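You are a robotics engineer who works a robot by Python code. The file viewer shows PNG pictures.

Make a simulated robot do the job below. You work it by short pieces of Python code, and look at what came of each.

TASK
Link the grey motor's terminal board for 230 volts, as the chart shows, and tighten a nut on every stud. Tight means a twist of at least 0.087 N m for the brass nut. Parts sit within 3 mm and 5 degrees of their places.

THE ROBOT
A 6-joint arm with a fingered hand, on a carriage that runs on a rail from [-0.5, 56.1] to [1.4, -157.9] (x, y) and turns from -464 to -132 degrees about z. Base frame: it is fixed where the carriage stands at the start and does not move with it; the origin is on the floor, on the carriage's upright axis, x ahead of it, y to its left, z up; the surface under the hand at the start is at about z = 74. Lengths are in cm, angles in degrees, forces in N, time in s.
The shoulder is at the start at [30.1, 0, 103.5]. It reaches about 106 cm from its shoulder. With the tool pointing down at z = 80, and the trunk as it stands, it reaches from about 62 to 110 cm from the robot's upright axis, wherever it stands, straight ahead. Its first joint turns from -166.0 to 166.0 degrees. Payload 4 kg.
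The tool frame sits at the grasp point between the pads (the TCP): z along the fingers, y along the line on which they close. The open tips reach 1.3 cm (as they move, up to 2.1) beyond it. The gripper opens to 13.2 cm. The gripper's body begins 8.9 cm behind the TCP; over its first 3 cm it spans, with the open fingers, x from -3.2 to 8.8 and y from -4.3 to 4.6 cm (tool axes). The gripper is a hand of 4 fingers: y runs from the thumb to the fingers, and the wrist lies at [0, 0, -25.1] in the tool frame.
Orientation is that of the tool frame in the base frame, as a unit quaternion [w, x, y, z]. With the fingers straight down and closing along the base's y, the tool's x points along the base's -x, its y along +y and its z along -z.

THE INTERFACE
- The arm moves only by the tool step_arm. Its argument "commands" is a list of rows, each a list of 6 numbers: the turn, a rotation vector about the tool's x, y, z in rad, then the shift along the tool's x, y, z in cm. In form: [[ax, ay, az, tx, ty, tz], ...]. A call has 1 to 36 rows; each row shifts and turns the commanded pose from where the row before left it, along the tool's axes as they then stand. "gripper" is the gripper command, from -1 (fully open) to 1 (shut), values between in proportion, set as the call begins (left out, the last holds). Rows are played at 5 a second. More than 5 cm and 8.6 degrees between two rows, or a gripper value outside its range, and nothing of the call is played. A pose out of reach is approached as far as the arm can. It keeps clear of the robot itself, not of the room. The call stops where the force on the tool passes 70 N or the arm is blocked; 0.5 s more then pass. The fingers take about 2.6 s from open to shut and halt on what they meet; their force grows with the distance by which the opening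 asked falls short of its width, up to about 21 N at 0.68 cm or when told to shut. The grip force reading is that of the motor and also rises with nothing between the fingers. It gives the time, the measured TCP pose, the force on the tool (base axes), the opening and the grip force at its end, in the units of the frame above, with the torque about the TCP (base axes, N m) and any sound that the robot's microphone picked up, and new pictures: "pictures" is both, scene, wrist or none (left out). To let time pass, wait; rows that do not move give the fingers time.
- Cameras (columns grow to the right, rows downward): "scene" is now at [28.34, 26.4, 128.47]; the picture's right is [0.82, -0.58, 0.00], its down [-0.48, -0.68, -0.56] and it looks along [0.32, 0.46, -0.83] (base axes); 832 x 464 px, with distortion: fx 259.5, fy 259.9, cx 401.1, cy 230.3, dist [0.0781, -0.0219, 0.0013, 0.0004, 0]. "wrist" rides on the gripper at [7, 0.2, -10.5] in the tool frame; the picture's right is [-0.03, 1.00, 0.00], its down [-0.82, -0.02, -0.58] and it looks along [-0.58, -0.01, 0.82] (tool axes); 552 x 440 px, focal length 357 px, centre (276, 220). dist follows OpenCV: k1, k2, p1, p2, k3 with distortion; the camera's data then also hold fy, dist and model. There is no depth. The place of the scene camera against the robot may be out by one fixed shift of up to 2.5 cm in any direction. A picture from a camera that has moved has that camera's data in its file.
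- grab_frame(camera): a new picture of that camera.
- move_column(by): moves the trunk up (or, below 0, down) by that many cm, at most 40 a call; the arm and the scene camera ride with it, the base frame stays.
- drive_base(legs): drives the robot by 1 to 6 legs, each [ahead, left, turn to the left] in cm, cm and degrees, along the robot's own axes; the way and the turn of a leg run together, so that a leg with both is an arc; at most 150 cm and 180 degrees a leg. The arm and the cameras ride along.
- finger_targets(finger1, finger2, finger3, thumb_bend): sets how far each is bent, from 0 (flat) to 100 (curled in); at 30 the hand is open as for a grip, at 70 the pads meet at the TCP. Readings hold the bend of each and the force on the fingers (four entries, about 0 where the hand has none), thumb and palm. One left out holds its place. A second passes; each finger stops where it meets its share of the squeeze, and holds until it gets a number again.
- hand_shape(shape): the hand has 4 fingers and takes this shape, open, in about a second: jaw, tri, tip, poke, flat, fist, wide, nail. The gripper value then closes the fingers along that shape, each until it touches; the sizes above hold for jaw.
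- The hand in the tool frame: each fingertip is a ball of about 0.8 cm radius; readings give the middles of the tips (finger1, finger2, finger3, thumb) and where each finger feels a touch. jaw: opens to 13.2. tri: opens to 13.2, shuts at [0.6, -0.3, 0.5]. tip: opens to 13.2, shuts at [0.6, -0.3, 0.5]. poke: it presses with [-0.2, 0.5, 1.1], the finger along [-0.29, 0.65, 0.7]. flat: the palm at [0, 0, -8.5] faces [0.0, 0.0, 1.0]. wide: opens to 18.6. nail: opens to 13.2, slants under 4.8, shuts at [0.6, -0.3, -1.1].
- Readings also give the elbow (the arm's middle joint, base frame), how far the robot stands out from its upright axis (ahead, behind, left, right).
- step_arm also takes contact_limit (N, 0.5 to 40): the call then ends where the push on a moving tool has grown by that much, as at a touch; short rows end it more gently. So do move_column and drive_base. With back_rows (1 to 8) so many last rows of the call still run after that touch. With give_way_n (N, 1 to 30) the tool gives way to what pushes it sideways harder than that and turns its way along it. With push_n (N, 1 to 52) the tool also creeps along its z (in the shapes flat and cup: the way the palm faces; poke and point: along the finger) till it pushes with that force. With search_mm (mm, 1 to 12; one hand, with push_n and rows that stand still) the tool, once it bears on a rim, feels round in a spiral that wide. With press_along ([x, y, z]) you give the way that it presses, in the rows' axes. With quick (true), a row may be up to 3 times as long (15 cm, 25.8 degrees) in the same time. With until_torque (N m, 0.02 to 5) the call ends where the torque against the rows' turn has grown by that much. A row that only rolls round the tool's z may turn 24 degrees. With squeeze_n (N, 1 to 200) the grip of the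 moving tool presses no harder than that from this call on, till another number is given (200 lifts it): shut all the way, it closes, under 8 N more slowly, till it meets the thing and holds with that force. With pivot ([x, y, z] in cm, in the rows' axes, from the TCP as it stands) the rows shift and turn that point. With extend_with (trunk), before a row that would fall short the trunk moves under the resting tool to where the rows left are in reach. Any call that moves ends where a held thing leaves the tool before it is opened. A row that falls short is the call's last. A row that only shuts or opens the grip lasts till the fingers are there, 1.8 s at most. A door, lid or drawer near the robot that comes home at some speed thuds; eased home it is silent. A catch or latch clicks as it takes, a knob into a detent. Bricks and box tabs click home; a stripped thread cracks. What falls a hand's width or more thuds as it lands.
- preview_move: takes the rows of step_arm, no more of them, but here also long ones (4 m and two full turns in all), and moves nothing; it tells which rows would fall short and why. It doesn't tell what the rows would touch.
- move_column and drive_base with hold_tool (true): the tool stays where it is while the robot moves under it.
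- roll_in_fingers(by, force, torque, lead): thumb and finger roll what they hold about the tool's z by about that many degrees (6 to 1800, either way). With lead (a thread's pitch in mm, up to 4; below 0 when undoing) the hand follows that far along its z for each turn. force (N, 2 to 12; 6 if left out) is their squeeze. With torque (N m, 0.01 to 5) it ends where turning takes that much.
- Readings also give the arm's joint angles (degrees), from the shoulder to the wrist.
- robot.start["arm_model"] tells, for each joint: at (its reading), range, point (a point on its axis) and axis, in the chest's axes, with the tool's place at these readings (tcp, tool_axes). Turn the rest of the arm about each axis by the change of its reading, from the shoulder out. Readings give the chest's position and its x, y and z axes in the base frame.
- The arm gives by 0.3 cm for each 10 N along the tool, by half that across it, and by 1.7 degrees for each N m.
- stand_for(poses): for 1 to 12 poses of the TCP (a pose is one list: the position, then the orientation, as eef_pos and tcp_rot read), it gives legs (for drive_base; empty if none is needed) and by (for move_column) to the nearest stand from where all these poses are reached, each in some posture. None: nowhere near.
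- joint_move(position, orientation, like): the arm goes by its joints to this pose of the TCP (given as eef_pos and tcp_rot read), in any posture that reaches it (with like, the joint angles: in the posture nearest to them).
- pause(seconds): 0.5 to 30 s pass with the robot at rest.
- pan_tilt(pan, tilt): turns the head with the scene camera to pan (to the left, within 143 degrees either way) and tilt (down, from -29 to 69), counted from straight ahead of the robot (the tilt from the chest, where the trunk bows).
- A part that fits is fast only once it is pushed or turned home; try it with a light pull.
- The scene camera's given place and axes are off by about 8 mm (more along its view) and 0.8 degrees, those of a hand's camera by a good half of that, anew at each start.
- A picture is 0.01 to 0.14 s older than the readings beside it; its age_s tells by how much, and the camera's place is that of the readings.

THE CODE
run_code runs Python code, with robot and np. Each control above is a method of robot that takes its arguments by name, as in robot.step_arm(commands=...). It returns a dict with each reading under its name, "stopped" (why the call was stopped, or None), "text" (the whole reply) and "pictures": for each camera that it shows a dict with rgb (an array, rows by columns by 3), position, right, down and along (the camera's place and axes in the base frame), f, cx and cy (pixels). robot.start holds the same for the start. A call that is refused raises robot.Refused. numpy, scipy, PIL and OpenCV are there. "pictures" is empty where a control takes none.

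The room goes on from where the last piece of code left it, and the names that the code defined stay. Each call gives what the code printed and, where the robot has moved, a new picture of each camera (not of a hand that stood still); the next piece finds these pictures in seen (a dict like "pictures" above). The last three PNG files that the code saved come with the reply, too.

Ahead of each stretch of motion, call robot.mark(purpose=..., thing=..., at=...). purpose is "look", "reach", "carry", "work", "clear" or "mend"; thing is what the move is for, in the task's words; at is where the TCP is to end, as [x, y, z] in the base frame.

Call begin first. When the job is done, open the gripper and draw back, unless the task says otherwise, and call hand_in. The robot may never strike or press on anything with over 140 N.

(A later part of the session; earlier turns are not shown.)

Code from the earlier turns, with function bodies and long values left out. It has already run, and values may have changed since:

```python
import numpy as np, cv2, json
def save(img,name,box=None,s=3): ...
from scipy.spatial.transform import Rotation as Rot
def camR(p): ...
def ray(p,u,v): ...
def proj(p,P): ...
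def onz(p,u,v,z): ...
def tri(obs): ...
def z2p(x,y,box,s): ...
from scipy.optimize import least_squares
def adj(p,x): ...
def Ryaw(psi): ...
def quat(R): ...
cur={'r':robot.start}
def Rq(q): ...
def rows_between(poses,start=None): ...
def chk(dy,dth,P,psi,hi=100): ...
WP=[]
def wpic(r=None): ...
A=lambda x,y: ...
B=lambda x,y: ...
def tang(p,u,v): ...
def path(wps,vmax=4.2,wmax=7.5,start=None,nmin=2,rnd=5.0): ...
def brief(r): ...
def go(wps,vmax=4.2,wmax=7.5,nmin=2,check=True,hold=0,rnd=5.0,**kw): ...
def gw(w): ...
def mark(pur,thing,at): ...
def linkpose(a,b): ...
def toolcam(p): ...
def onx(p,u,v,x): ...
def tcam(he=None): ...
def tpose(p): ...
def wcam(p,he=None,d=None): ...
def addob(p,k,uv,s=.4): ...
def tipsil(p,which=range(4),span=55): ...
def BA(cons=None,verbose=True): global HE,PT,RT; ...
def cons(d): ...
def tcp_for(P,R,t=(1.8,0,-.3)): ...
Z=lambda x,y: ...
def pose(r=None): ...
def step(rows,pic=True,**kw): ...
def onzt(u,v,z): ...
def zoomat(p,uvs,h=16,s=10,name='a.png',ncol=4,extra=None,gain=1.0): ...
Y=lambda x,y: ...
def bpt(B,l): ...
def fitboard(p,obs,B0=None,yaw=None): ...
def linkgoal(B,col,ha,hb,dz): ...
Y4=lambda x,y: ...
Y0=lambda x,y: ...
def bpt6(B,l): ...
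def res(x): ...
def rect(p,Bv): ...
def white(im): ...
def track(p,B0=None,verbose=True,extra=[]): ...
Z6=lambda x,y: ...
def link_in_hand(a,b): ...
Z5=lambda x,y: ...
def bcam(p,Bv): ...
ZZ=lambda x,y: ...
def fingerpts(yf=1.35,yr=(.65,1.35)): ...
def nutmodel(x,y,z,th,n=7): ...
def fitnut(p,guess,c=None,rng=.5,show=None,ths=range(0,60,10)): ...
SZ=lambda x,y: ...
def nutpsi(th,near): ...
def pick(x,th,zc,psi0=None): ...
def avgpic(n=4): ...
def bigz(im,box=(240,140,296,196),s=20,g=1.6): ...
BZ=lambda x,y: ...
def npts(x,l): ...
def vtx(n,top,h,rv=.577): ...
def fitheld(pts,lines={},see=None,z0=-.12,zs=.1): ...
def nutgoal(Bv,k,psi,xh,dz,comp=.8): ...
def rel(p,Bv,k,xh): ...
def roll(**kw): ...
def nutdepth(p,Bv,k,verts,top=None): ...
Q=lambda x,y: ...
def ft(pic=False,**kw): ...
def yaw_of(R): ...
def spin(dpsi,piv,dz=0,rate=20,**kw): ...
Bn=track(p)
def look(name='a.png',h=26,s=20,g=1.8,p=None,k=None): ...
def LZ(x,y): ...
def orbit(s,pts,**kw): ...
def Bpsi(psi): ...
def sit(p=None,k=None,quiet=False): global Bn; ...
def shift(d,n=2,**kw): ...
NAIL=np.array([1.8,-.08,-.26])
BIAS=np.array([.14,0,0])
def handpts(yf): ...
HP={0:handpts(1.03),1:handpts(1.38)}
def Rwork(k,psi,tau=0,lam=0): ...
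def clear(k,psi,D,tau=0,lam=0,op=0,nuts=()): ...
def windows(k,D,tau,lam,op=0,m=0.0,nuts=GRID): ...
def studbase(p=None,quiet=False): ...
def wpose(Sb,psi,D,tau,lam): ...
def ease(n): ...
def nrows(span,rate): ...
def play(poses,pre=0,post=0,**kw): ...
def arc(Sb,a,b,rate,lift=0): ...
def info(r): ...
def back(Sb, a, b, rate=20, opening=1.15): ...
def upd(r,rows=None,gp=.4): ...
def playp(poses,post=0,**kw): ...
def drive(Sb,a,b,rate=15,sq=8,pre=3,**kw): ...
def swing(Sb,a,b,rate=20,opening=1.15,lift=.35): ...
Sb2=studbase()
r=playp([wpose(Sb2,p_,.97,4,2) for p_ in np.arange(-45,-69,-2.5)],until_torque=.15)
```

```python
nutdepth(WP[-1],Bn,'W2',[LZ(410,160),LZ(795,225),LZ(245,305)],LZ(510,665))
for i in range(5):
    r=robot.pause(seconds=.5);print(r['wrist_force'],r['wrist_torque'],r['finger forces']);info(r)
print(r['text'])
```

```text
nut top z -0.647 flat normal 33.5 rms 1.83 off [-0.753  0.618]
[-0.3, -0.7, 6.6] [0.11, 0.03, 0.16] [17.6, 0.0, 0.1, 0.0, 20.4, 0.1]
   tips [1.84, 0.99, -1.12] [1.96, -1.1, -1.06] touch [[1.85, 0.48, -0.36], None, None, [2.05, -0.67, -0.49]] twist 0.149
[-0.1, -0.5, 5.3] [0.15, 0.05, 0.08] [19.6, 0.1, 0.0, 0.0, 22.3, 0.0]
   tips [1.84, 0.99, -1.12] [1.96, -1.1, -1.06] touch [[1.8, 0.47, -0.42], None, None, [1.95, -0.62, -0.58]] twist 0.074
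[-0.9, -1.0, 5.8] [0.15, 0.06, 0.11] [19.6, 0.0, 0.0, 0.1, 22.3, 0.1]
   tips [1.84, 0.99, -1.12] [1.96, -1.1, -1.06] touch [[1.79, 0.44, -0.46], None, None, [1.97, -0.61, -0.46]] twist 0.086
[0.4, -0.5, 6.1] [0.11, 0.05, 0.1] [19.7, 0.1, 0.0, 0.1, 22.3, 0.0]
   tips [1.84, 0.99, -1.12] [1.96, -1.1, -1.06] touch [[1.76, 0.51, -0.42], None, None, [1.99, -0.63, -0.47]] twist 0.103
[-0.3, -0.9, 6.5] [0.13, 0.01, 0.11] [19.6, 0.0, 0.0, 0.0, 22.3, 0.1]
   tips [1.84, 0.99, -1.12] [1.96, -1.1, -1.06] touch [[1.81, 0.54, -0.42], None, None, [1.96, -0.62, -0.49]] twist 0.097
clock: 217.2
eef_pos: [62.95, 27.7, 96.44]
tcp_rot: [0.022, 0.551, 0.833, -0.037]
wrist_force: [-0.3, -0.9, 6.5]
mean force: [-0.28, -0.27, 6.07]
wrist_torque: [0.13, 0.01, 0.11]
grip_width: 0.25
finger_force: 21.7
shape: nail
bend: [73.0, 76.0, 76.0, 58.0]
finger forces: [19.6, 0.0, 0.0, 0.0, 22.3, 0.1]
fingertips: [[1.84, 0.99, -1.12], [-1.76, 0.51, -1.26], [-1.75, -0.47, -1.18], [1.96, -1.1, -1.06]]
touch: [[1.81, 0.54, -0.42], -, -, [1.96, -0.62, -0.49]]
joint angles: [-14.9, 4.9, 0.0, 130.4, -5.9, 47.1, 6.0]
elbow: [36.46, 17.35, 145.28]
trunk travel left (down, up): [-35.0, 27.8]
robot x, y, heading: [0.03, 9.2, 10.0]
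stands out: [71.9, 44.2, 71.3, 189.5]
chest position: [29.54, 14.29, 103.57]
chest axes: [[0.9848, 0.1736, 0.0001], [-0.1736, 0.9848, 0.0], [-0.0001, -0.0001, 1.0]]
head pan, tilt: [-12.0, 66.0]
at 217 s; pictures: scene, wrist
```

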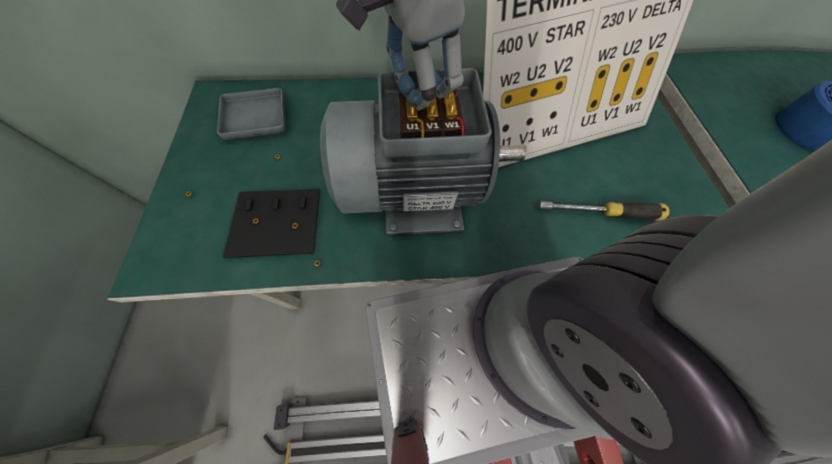

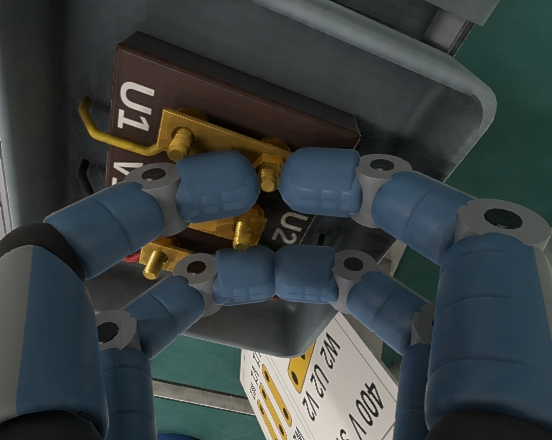

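```python
for tau,lam in[(4,2),(6,2),(6,4),(9,4),(9,6)]:
    print(tau,lam,[round(clear('W2',p_,.85,tau,lam,0,()),2) for p_ in range(-66,-100,-4)])
print(list(HP.keys()),HP[0][0].shape)
print(HP[0])
```

```text
4 2 [np.float64(0.12), np.float64(0.03), np.float64(-0.05), np.float64(-0.1), np.float64(-0.16), np.float64(-0.19), np.float64(-0.19), np.float64(-0.15), np.float64(-0.1)]
6 2 [np.float64(0.15), np.float64(0.06), np.float64(-0.05), np.float64(-0.13), np.float64(-0.18), np.float64(-0.2), np.float64(-0.19), np.float64(-0.14), np.float64(-0.06)]
6 4 [np.float64(0.19), np.float64(0.1), np.float64(0.01), np.float64(-0.07), np.float64(-0.11), np.float64(-0.13), np.float64(-0.12), np.float64(-0.07), np.float64(-0.02)]
9 4 [np.float64(0.17), np.float64(0.06), np.float64(-0.04), np.float64(-0.1), np.float64(-0.14), np.float64(-0.14), np.float64(-0.11), np.float64(-0.05), np.float64(0.03)]
9 6 [np.float64(0.22), np.float64(0.11), np.float64(0.02), np.float64(-0.04), np.float64(-0.07), np.float64(-0.07), np.float64(-0.04), np.float64(0.01), np.float64(0.06)]
[0, 1] (94, 3)
(array([[ 1.8  ,  1.03 , -1.11 ],
       [ 1.8  ,  1.184, -1.166],
       [ 1.8  ,  1.338, -1.222],
       [ 1.8  ,  1.492, -1.278],
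       [ 1.8  ,  1.645, -1.335],
       [ 1.8  ,  1.799, -1.391],
       [ 1.8  ,  1.953, -1.447],
       [ 1.8  ,  2.107, -1.503],
       [ 1.8  ,  2.261, -1.559],
       [ 1.8  ,  2.415, -1.615],
       [ 1.8  ,  2.568, -1.672],
       [ 1.8  ,  2.722, -1.728],
       [ 1.8  ,  2.876, -1.784],
       [ 1.8  ,  3.03 , -1.84 ],
       [ 1.8  ,  3.03 , -1.84 ],
       [ 1.8  ,  3.272, -2.249],
       [ 1.8  ,  3.513, -2.657],
       [ 1.8  ,  3.755, -3.066],
       [ 1.8  ,  3.996, -3.474],
       [ 1.8  ,  4.238, -3.883],
       [ 1.8  ,  4.479, -4.291],
       [ 1.8  ,  4.721, -4.7  ],
       [ 1.8  , -1.03 , -1.11 ],
       [ 1.8  , -1.184, -1.166],
       [ 1.8  , -1.338, -1.222],
       [ 1.8  , -1.492, -1.278],
       [ 1.8  , -1.645, -1.335],
       [ 1.8  , -1.799, -1.391],
       [ 1.8  , -1.953, -1.447],
       [ 1.8  , -2.107, -1.503],
       [ 1.8  , -2.261, -1.559],
       [ 1.8  , -2.415, -1.615],
       [ 1.8  , -2.568, -1.672],
       [ 1.8  , -2.722, -1.728],
       [ 1.8  , -2.876, -1.784],
       [ 1.8  , -3.03 , -1.84 ],
       [ 1.8  , -3.03 , -1.84 ],
       [ 1.8  , -3.272, -2.249],
       [ 1.8  , -3.513, -2.657],
       [ 1.8  , -3.755, -3.066],
       [ 1.8  , -3.996, -3.474],
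       [ 1.8  , -4.238, -3.883],
       [ 1.8  , -4.479, -4.291],
       [ 1.8  , -4.721, -4.7  ],
       [-1.83 ,  0.65 , -1.11 ],
       [-1.83 ,  0.804, -1.166],
       [-1.83 ,  0.958, -1.222],
       [-1.83 ,  1.112, -1.278],
       [-1.83 ,  1.265, -1.335],
       [-1.83 ,  1.419, -1.391],
       [-1.83 ,  1.573, -1.447],
       [-1.83 ,  1.727, -1.503],
       [-1.83 ,  1.881, -1.559],
       [-1.83 ,  2.035, -1.615],
       [-1.83 ,  2.188, -1.672],
       [-1.83 ,  2.342, -1.728],
       [-1.83 ,  2.496, -1.784],
       [-1.83 ,  2.65 , -1.84 ],
       [-1.83 ,  2.65 , -1.84 ],
       [-1.83 ,  2.908, -2.249],
       [-1.83 ,  3.166, -2.657],
       [-1.83 ,  3.424, -3.066],
       [-1.83 ,  3.681, -3.474],
       [-1.83 ,  3.939, -3.883],
       [-1.83 ,  4.197, -4.291],
       [-1.83 ,  4.455, -4.7  ],
       [-2.25 ,  0.2  , -0.33 ],
       [-1.83 ,  0.2  , -0.33 ],
       [-1.41 ,  0.2  , -0.33 ],
       [-1.83 , -0.65 , -1.11 ],
       [-1.83 , -0.804, -1.166],
       [-1.83 , -0.958, -1.222],
       [-1.83 , -1.112, -1.278],
       [-1.83 , -1.265, -1.335],
       [-1.83 , -1.419, -1.391],
       [-1.83 , -1.573, -1.447],
       [-1.83 , -1.727, -1.503],
       [-1.83 , -1.881, -1.559],
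       [-1.83 , -2.035, -1.615],
       [-1.83 , -2.188, -1.672],
       [-1.83 , -2.342, -1.728],
       [-1.83 , -2.496, -1.784],
       [-1.83 , -2.65 , -1.84 ],
       [-1.83 , -2.65 , -1.84 ],
       [-1.83 , -2.908, -2.249],
       [-1.83 , -3.166, -2.657],
       [-1.83 , -3.424, -3.066],
       [-1.83 , -3.681, -3.474],
       [-1.83 , -3.939, -3.883],
       [-1.83 , -4.197, -4.291],
       [-1.83 , -4.455, -4.7  ],
       [-2.25 , -0.2  , -0.33 ],
       [-1.83 , -0.2  , -0.33 ],
       [-1.41 , -0.2  , -0.33 ]]), array([0.8 , 0.8 , 0.8 , 0.8 , 0.8 , 0.8 , 0.8 , 0.8 , 0.8 , 0.8 , 0.8 , 0.8 , 0.8 , 0.8 , 0.85, 0.85, 0.85, 0.85, 0.85, 0.85, 0.85, 0.85, 0.8 , 0.8 , 0.8 ,
       0.8 , 0.8 , 0.8 , 0.8 , 0.8 , 0.8 , 0.8 , 0.8 , 0.8 , 0.8 , 0.8 , 0.85, 0.85, 0.85, 0.85, 0.85, 0.85, 0.85, 0.85, 0.8 , 0.8 , 0.8 , 0.8 , 0.8 , 0.8 ,
       0.8 , 0.8 , 0.8 , 0.8 , 0.8 , 0.8 , 0.8 , 0.8 , 0.85, 0.85, 0.85, 0.85, 0.85, 0.85, 0.85, 0.85, 0.07, 0.07, 0.07, 0.8 , 0.8 , 0.8 , 0.8 , 0.8 , 0.8 ,
       0.8 , 0.8 , 0.8 , 0.8 , 0.8 , 0.8 , 0.8 , 0.8 , 0.85, 0.85, 0.85, 0.85, 0.85, 0.85, 0.85, 0.85, 0.07, 0.07, 0.07]))
at 217 s; pictures: none, as the robot has not moved
```

```python
def twist(n=4):
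    v=[]
    for i in range(n):
        r=robot.pause(seconds=.5);t,R=pose();F=np.array(r.get('mean force',r['wrist_force']));arm=R.apply(NAIL+BIAS)/100
        v.append(r['wrist_torque'][2]-np.cross(arm,F)[2])
    print('twist',np.round(v,3),'mean %.3f'%np.mean(v),'F',F,r['finger forces'],r['touch']);return np.mean(v)
r=playp([wpose(Sb2,p_,1.02,t_,l_) for p_,t_,l_ in[(-69.5,4.3,2.5),(-71.5,4.6,3),(-73.5,5,3.5)]],until_torque=.12);info(r);sit();look();twist(3)
```

```text
t=218.1 stop=None pos=[62.85 27.51 96.5 ] rpy=[ -3.001  -6.361 -73.045] F=[-1.5, -1.4, 9.4] T=[0.21, 0.08, 0.14] w=0.25 ff=20.7 fs=[19.9, 0.0, 0.0, 0.0, 26.0, 0.0]
   tips [1.84, 0.99, -1.12] [1.96, -1.1, -1.06] touch [[1.76, 0.6, -0.39], None, None, [2.08, -0.79, -0.48]] twist 0.103
  stud in tool [ 1.673 -0.11  -1.116] board [60.882 26.401 97.209  0.245]
twist [0.134 0.093 0.132] mean 0.120 F [-1.19 -0.98  8.33] [19.8, 0.0, 0.0, 0.0, 25.6, 0.0] [[1.83, 0.53, -0.38], None, None, [2.15, -0.71, -0.49]]
at 220 s; pictures: scene, wrist, a.png
```

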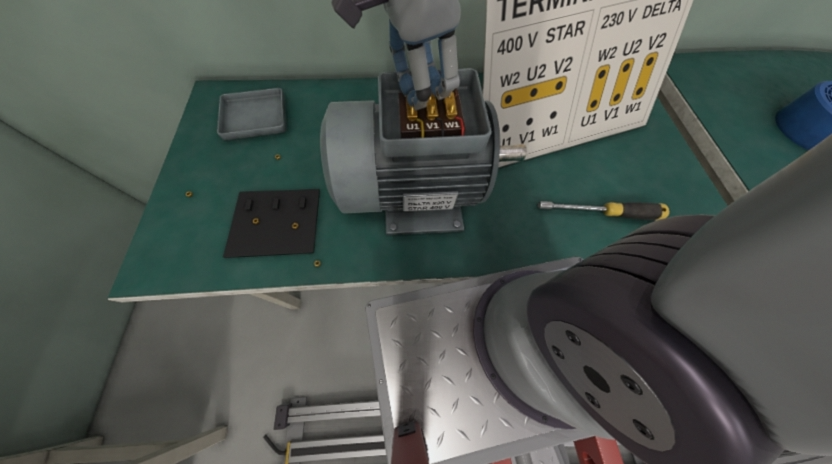

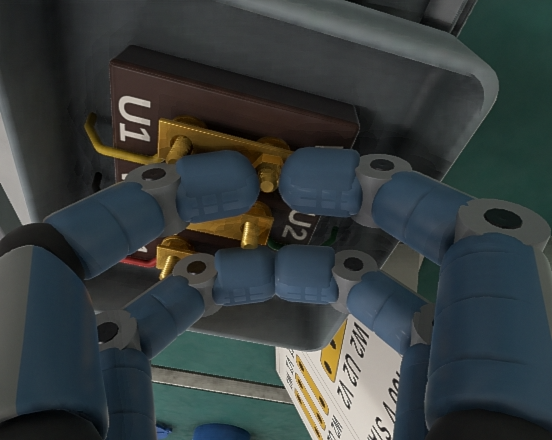

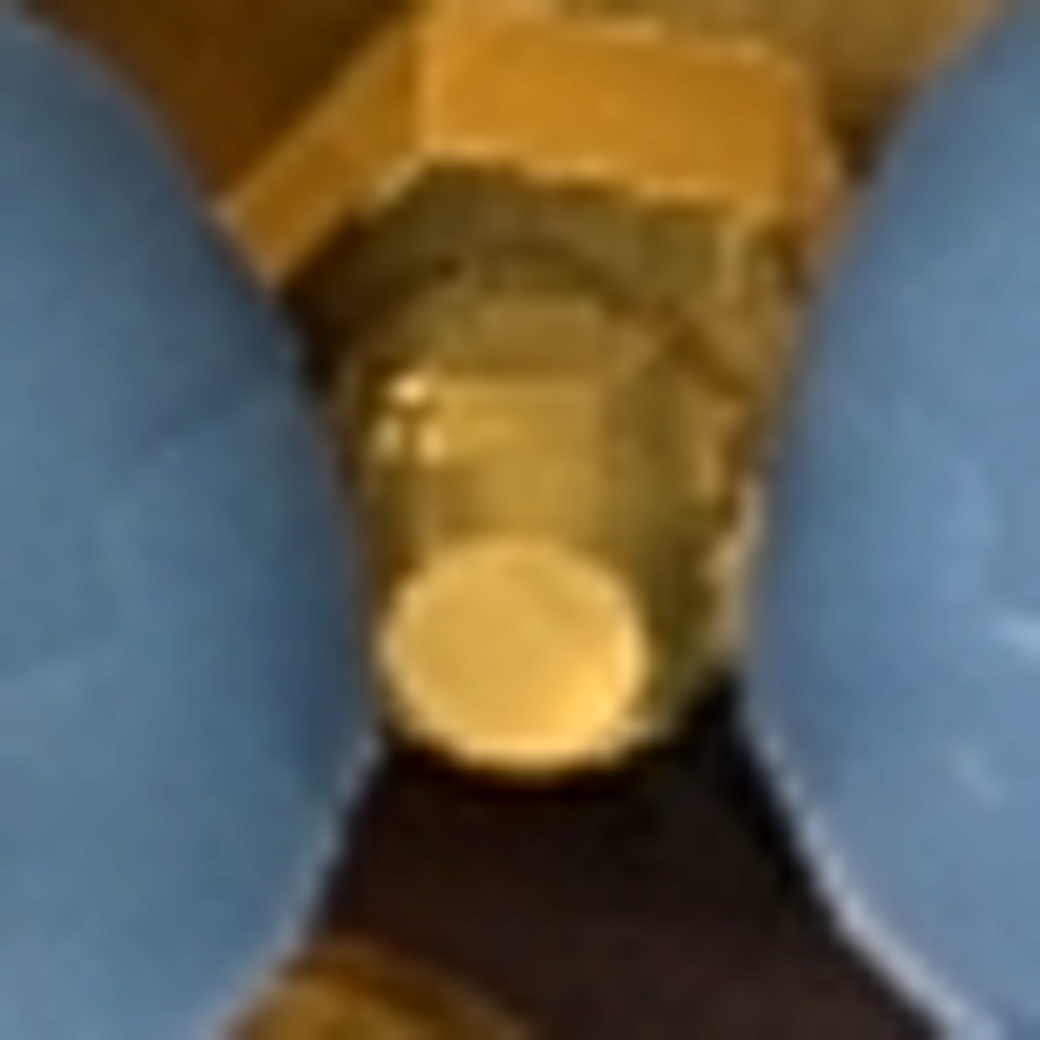

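```python
pl=[(-75.5,5.3,5),(-78,5.6,6.3),(-80.5,6,7.3),(-83,6,8),(-85.5,6,8.3),(-88,6,8.5)]
print([round(float(clear('W2',p_,.85,t_,l_,0,())),2) for p_,t_,l_ in pl])
r=playp([wpose(Sb2,p_,1.02,t_,l_) for p_,t_,l_ in pl],until_torque=.1);info(r);sit();look();twist(3)
```

```text
[-0.0, 0.01, 0.01, 0.01, -0.0, 0.0]
t=221.1 stop=None pos=[62.34 27.46 96.75] rpy=[ -6.829 -11.239 -86.063] F=[-0.4, -2.4, 10.5] T=[0.24, 0.27, 0.21] w=0.13 ff=21.0 fs=[18.3, 0.0, 0.0, 0.0, 34.4, 0.0]
   tips [1.84, 0.99, -1.12] [1.86, -1.15, -1.07] touch [[2.01, 0.56, -0.24], None, None, [2.03, -1.33, -0.44]] twist 0.199
  stud in tool [ 1.682 -0.143 -1.05 ] board [60.807 26.485 97.164 -0.594]
twist [0.12  0.096 0.042] mean 0.086 F [-0.77 -2.24  9.8 ] [18.8, 0.0, 0.0, 0.0, 32.2, 0.0] [[2.05, 0.5, -0.21], None, None, [1.96, -1.2, -0.53]]
at 223 s; pictures: scene, wrist, a.png
```

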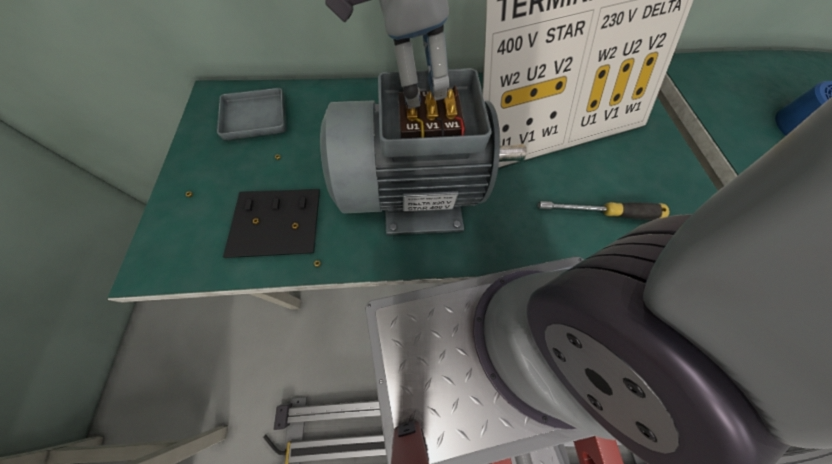

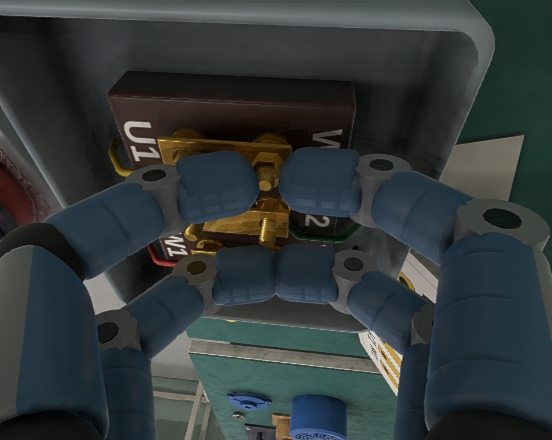

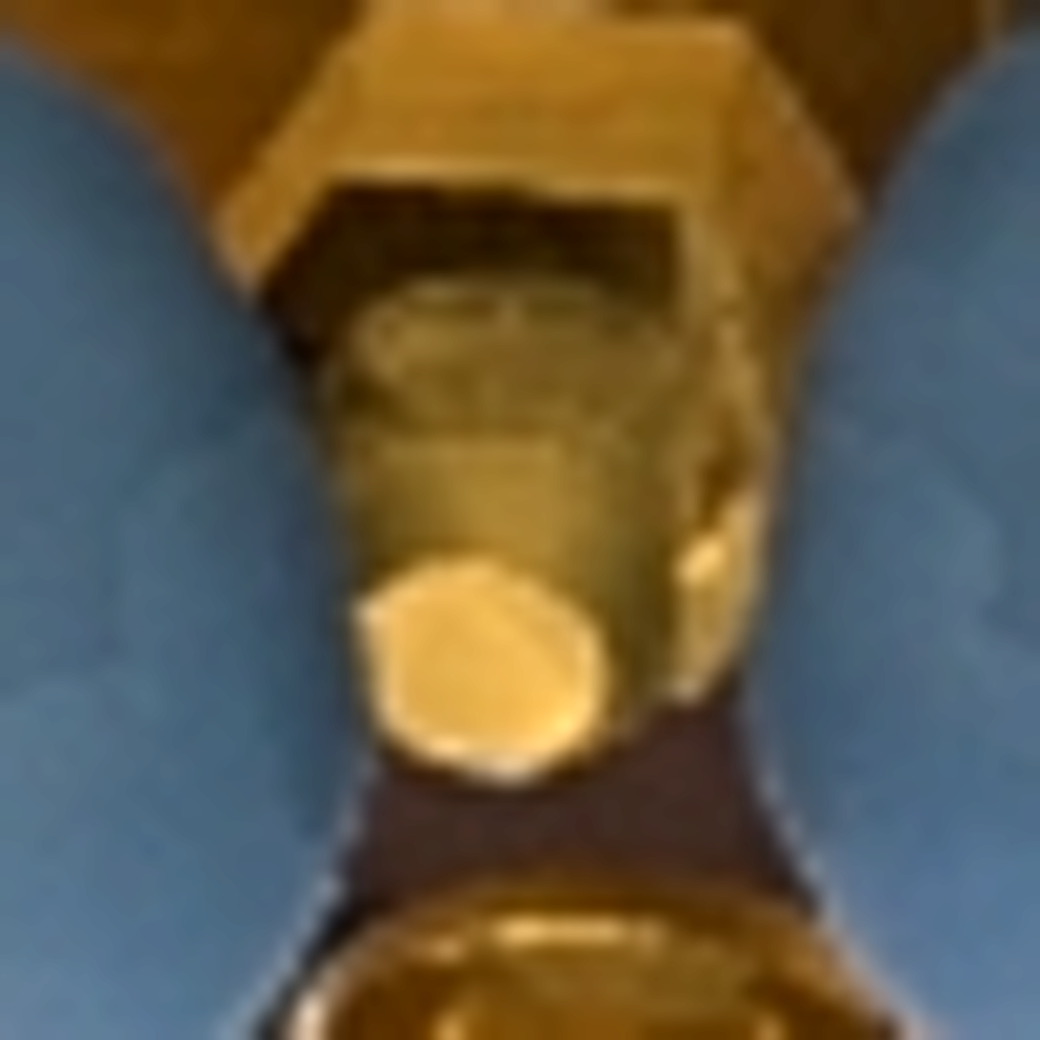

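```python
p,R=pose()
Rg=Ryaw(60)*Rot.from_euler('y',-8,degrees=True)
Tg=Sb2+[0,0,2.4]-Rg.apply(np.array([1.8,-.05,.5])+BIAS)
mark('reach','nut on stud W2',Tg)
w1=wpose(Sb2,-88,.55,6,8.5);w2=wpose(Sb2,-86,-.1,6,7)
rows=rows_between([w1,w2]+path([(w2[0]+[0,0,1.2],Rwork('W2',-60,7,3)),(Tg,Rg)],vmax=1.5,wmax=16,start=w2,rnd=1))
print(len(rows),Tg)
r=step(rows,quick=True,gripper=gw(1.1))
cur['freeze']=False
sit();look(h=30,s=16)
```

```text
14 [ 63.09   30.989 100.515]
t=225.9 stop=None pos=[ 63.02  30.98 100.4 ] rpy=[ 0.154 -8.184 60.32 ] F=[0.0, 0.6, 0.1] T=[0.01, -0.02, 0.04] w=1.01 ff=0.0 fs=[0.0, 0.0, 0.0, 0.0, 0.1, 0.0]
  stud in tool [ 2.072 -0.038  2.83 ] board [60.904 26.73  97.427  0.213]
at 226 s; pictures: scene, wrist, a.png
```

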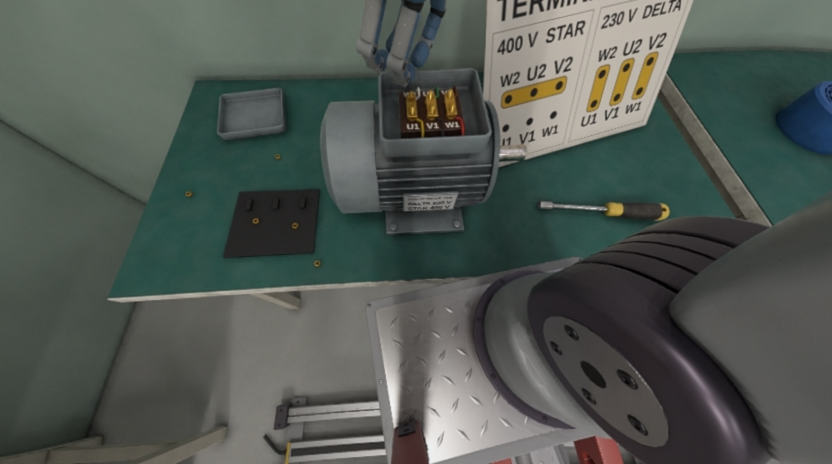

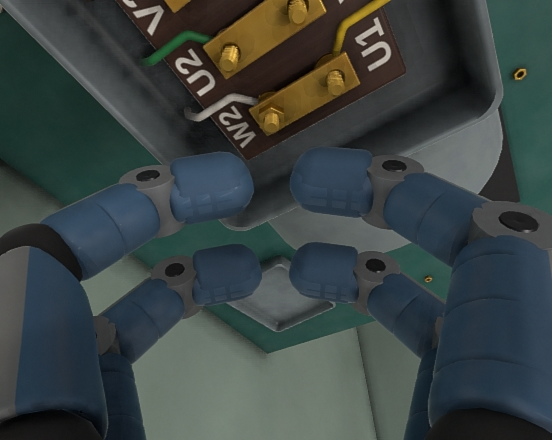

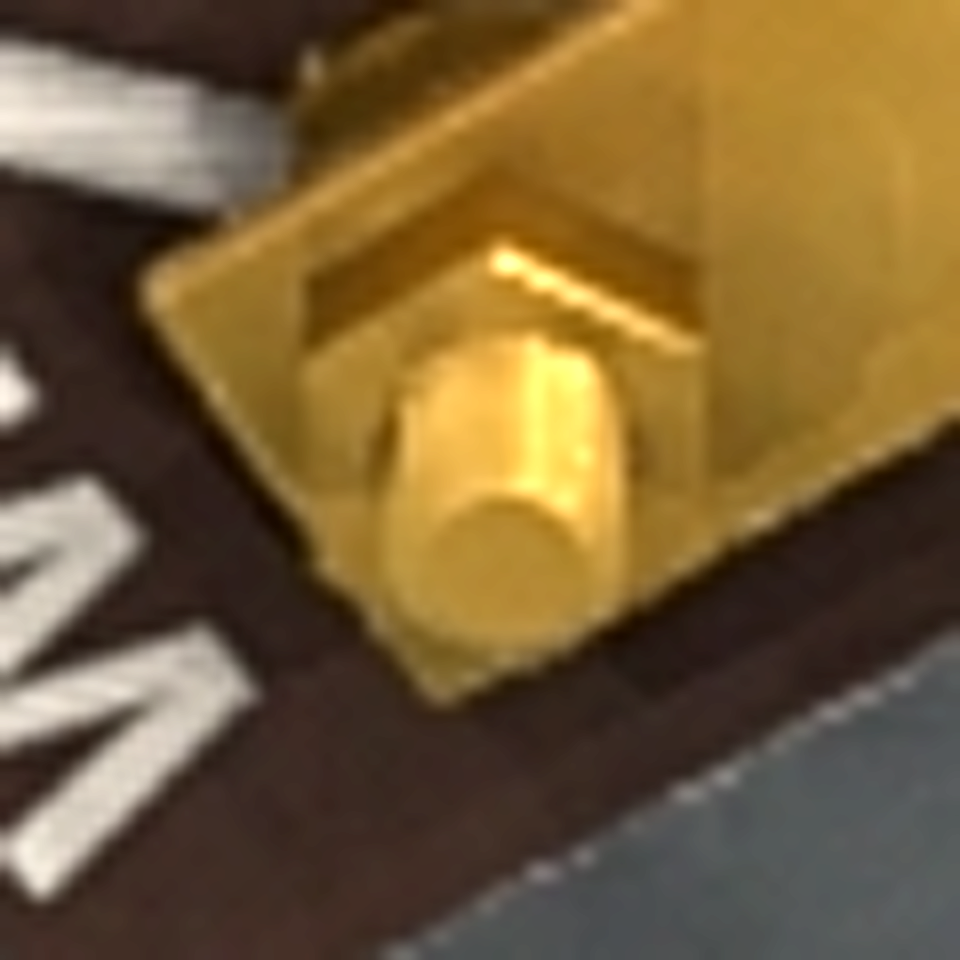

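```python
nutdepth(WP[-1],Bn,'W2',[LZ(500,250),LZ(705,350),LZ(305,365)],LZ(507,570))
Wnail=WP[-1]
r=robot.hand_shape(shape='tip');print(r['fingertips'],r['bend'])
r=step([[0]*6]*2,gripper=gw(1.45),squeeze_n=200);print(r['fingertips'],r['bend']);sit()
```

```text
nut top z -0.519 flat normal 29.7 rms 0.21 off [0.595 0.474]
[[1.85, 7.33, 0.56], [-1.76, 7.28, 0.66], [-1.77, -7.3, 0.63], [1.93, -7.25, 0.55]] [31.0, 30.0, 31.0, 32.0]
t=229.7 stop=None pos=[ 63.01  30.97 100.4 ] rpy=[ 0.281 -7.983 60.154] F=[-0.9, -1.1, -0.3] T=[0.01, 0.01, 0.0] w=1.55 ff=0.2 fs=[0.0, 0.0, 0.0, 0.0, 0.1, 0.0]
[[1.77, 1.45, 0.51], [-1.83, 1.61, 0.56], [-1.86, -1.48, 0.51], [1.92, -1.44, 0.52]] [66.0, 65.0, 66.0, 65.0]
  stud in tool [ 2.066 -0.04   2.827] board [60.88  26.724 97.387  0.324]
at 230 s; pictures: scene, wrist
```

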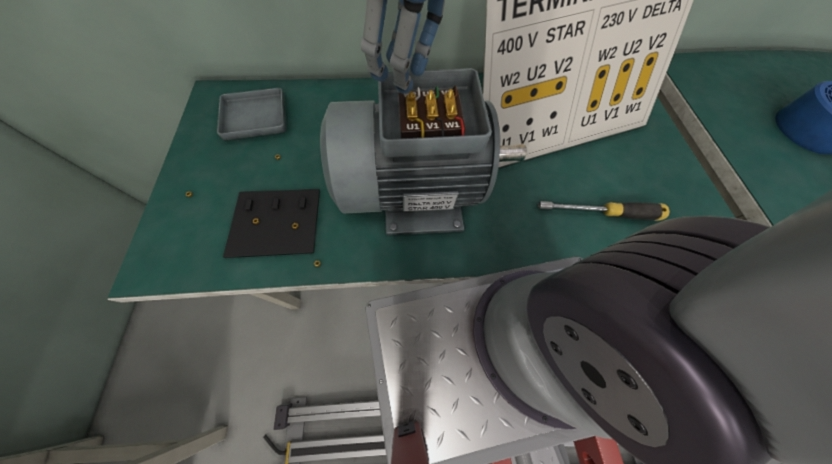

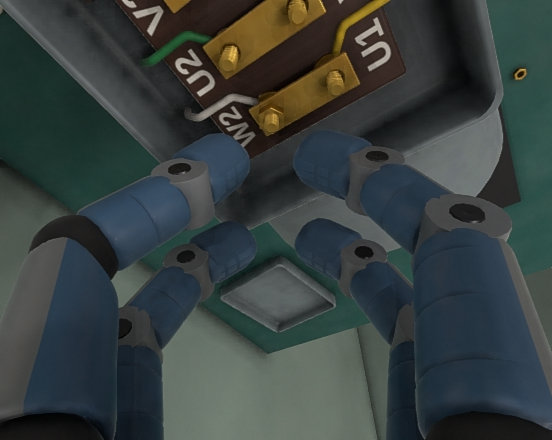

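```python
c=tcam()
def onx(uv,x):
    o=least_squares(lambda q:proj(c,[x,q[0],q[1]])[0]-uv,[0,0]);return o.x
for nm,uv in[('nail f1 dip',(396,166)),('nail th dip',(147,175)),('nail f1 pip',(516,220)),('tip f1 dip',(378,156)),('tip th dip',(179,169)),('tip f1 pip',(466,212))]:
    print(nm,[onx(np.array(uv),x) for x in(2.65,2.8)])
for nm,uv in[('tip f2 dip',(365,251)),('tip f3 dip',(186,256))]:
    print(nm,[onx(np.array(uv),x) for x in(-.95,)])
save(WP[-1]['rgb'],'a.png',(120,100,440,300),4)
```

```text
nail f1 dip [array([ 3.423, -1.964]), array([ 3.32, -2.26])]
nail th dip [array([-3.275, -2.073]), array([-3.151, -2.365])]
nail f1 pip [array([ 5.189, -4.568]), array([ 5.026, -4.775])]
tip f1 dip [array([ 3.093, -1.313]), array([ 3.001, -1.631])]
tip th dip [array([-2.476, -1.769]), array([-2.379, -2.071])]
tip f1 pip [array([ 4.31 , -4.228]), array([ 4.176, -4.447])]
tip f2 dip [array([ 3.143, -1.193])]
tip f3 dip [array([-3.038, -1.234])]
at 230 s; pictures: a.png
```

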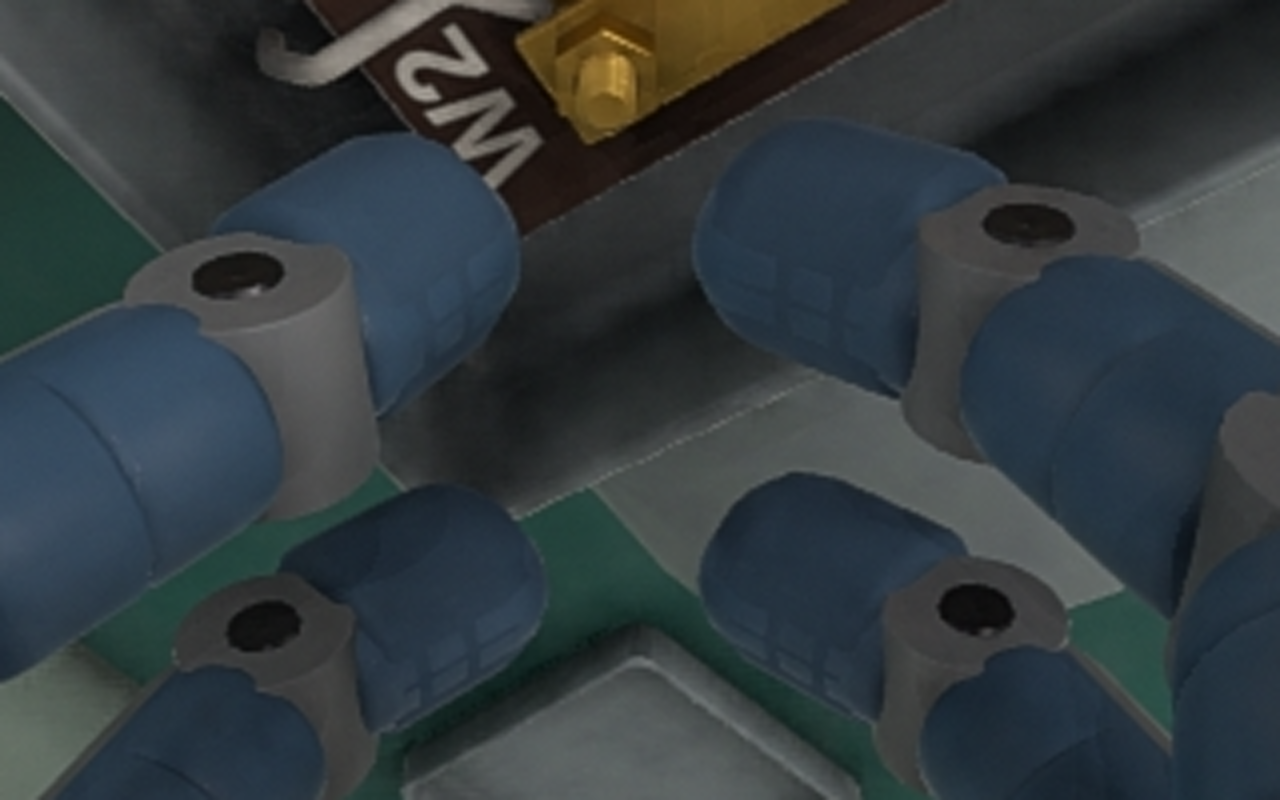

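```python
PIN=np.array([1.82,0,.51])
def tpose(Sb,psi,zc,tau,lam=0):
    R=Rwork(cur['stud'],psi,tau,lam);return (Sb+[0,0,zc]-R.apply(PIN+BIAS),R)
def ballrel(p=None,quiet=False):
    """ball midpoint relative to the stud top, base axes, from the picture"""
    p=p or WP[-1];s=sit(p,quiet=True);t,R=p['tp'];d=R.apply(PIN-s)
    if not quiet: print('  balls rel stud',d,'tool axes',PIN-s)
    return d
St=studbase();print(St,Sb2);ballrel()
cur['freeze']=True
T,R=tpose(St,60,-.05,8)
r=go([(T,R)],vmax=.9,hold=1);ballrel();print(r['touch']);look()
```

```text
stud in tool [ 2.066 -0.04   2.827] board [60.88  26.724 97.387  0.324]
[62.195 29.412 97.363] [62.207 29.361 97.35 ]
  balls rel stud [-0.072 -0.05   2.328] tool axes [-0.246  0.04  -2.317]
t=231.2 stop=None pos=[63.11 31.11 98.14] rpy=[ 0.281 -7.983 60.154] F=[0.1, 0.7, 1.9] T=[-0.03, 0.05, -0.03] w=1.52 ff=0.1 fs=[2.0, 0.0, 0.0, 0.0, 0.0, 0.1]
  balls rel stud [ 0.004 -0.013 -0.053] tool axes [ 0.017 -0.01   0.051]
[[2.35, 1.29, 1.46], None, None, None]
at 231 s; pictures: scene, wrist, a.png
```

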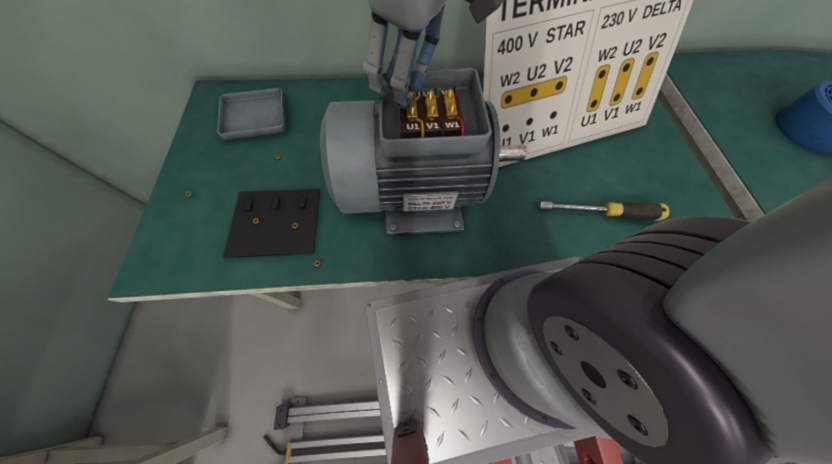

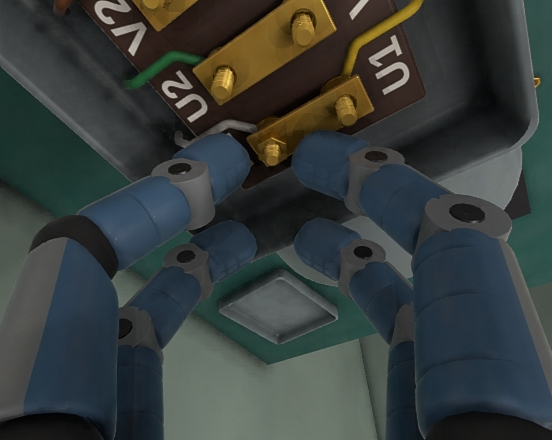

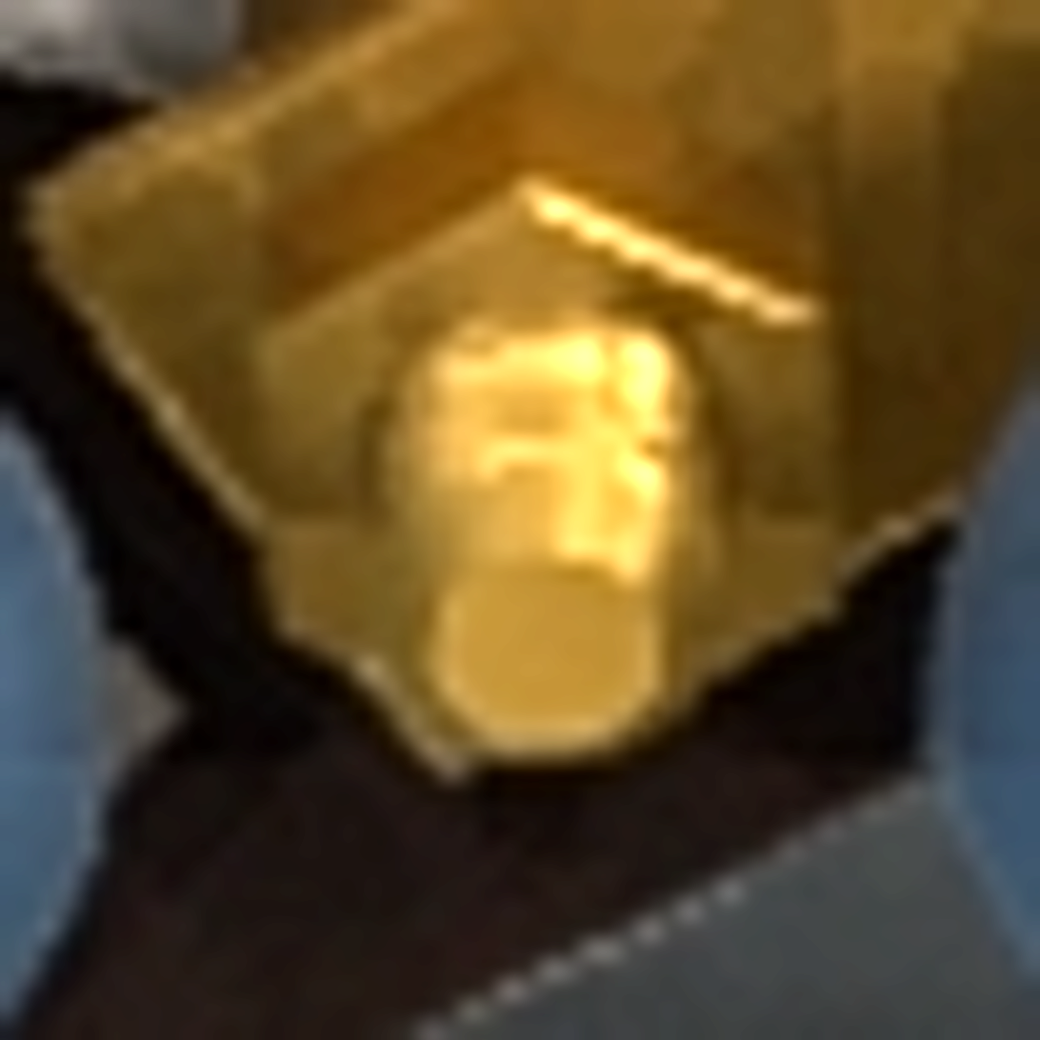

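```python
ps=[tpose(St,p_,z_,t_) for p_,z_,t_ in[(57,.08,8),(48,.12,7),(35,.12,5),(22,.08,3),(11,0,1.5),(6,-.12,1),(5,-.24,1),(5,-.3,1),(5,-.3,1)]]
r=play(ps,quick=True);ballrel();print(r['touch']);look()
```

```text
t=233.3 stop=None pos=[64.13 29.51 97.59] rpy=[ 0.419 -0.936  4.926] F=[0.1, 0.5, 0.3] T=[0.0, 0.03, 0.0] w=1.45 ff=0.1 fs=[0.0, 0.0, 0.1, 0.0, 0.5, 0.1]
  balls rel stud [-0.026  0.023 -0.417] tool axes [0.031 0.025 0.416]
[None, None, None, [2.09, -2.52, 0.22]]
at 233 s; pictures: scene, wrist, a.png
```

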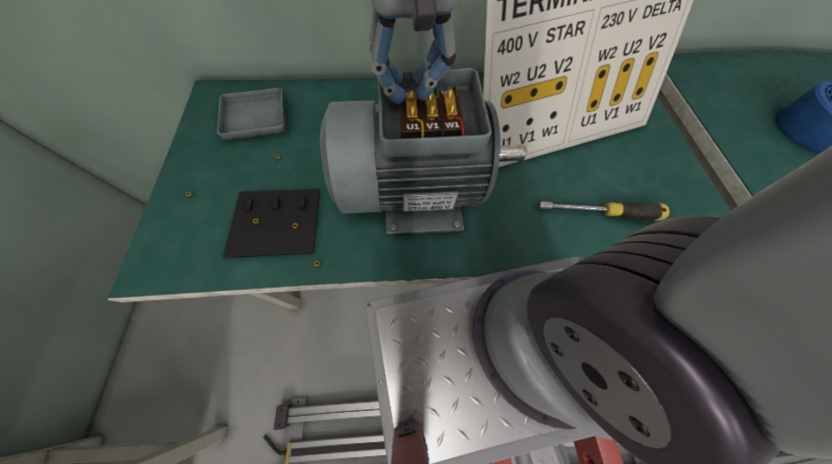

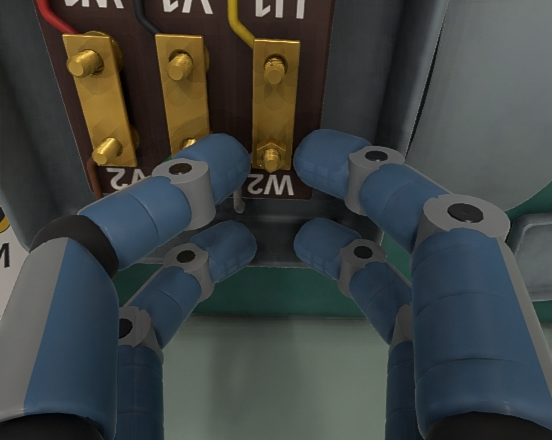

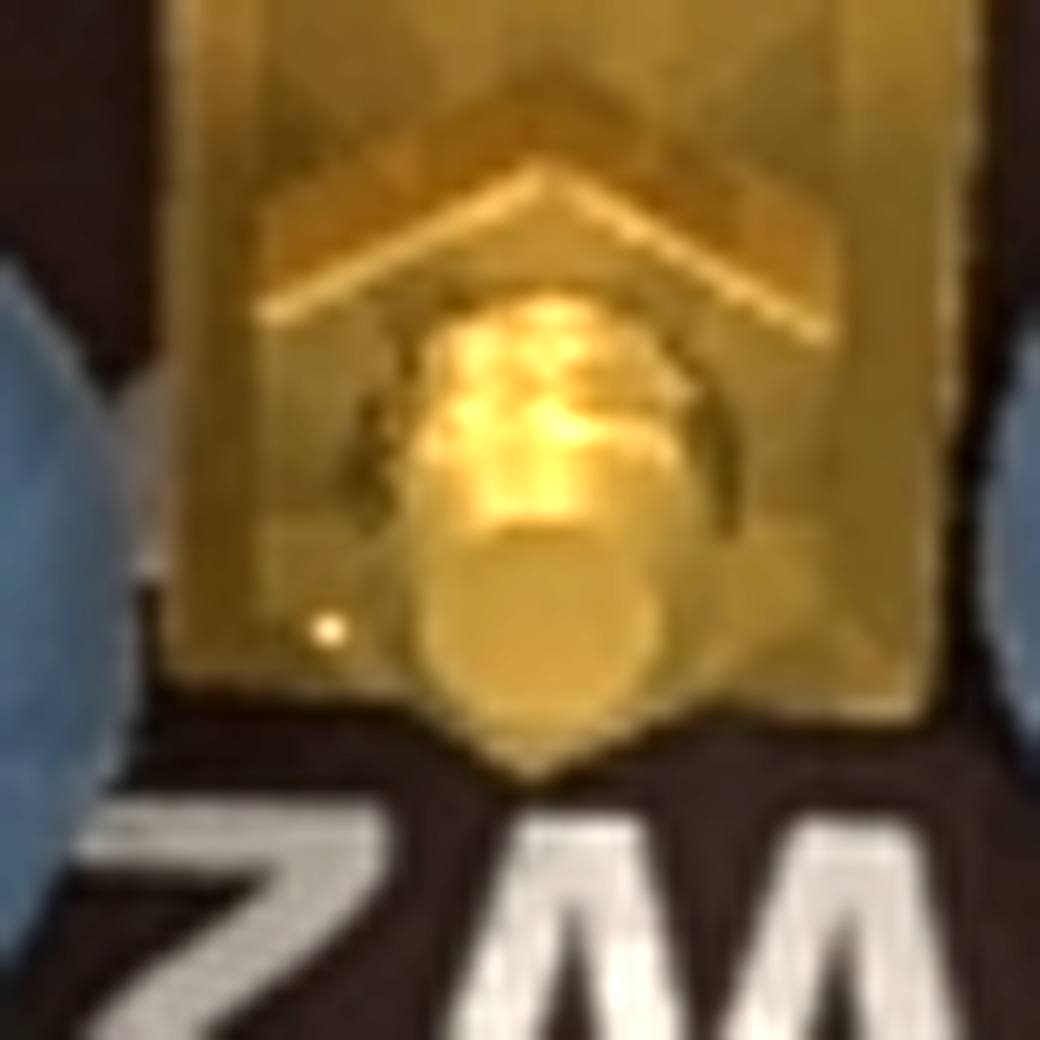

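```python
mark('work','nut on stud W2',pose()[0])
def tinfo(r):
    t,R=pose();F=np.array(r.get('mean force',r['wrist_force']));arm=R.apply(PIN+BIAS)/100
    tz=r['wrist_torque'][2]-np.cross(arm,F)[2]
    print('   tips',r['fingertips'][0],r['fingertips'][3],'touch',r.get('touch'),'twist %.3f'%tz);return tz
St=St+[.02,-.02,.1]
r=play([tpose(St,5,-.33,1)]*6,gripper=1,squeeze_n=21);tinfo(r);ballrel();look()
```

```text
t=235.1 stop=None pos=[64.11 29.68 97.85] rpy=[ 0.65  -0.944  4.695] F=[0.7, 1.0, 7.8] T=[0.05, 0.17, -0.11] w=0.08 ff=20.7 fs=[19.9, 0.0, 0.1, 0.0, 19.3, 0.1]
   tips [1.83, 0.57, 0.47] [1.8, -0.35, 0.26] touch [[2.16, 0.49, 1.28], None, None, [1.83, -0.41, 0.86]] twist -0.109
track failed
  balls rel stud [ 0.055 -0.048 -0.277] tool axes [-0.046 -0.053  0.278]
at 235 s; pictures: scene, wrist, a.png
```

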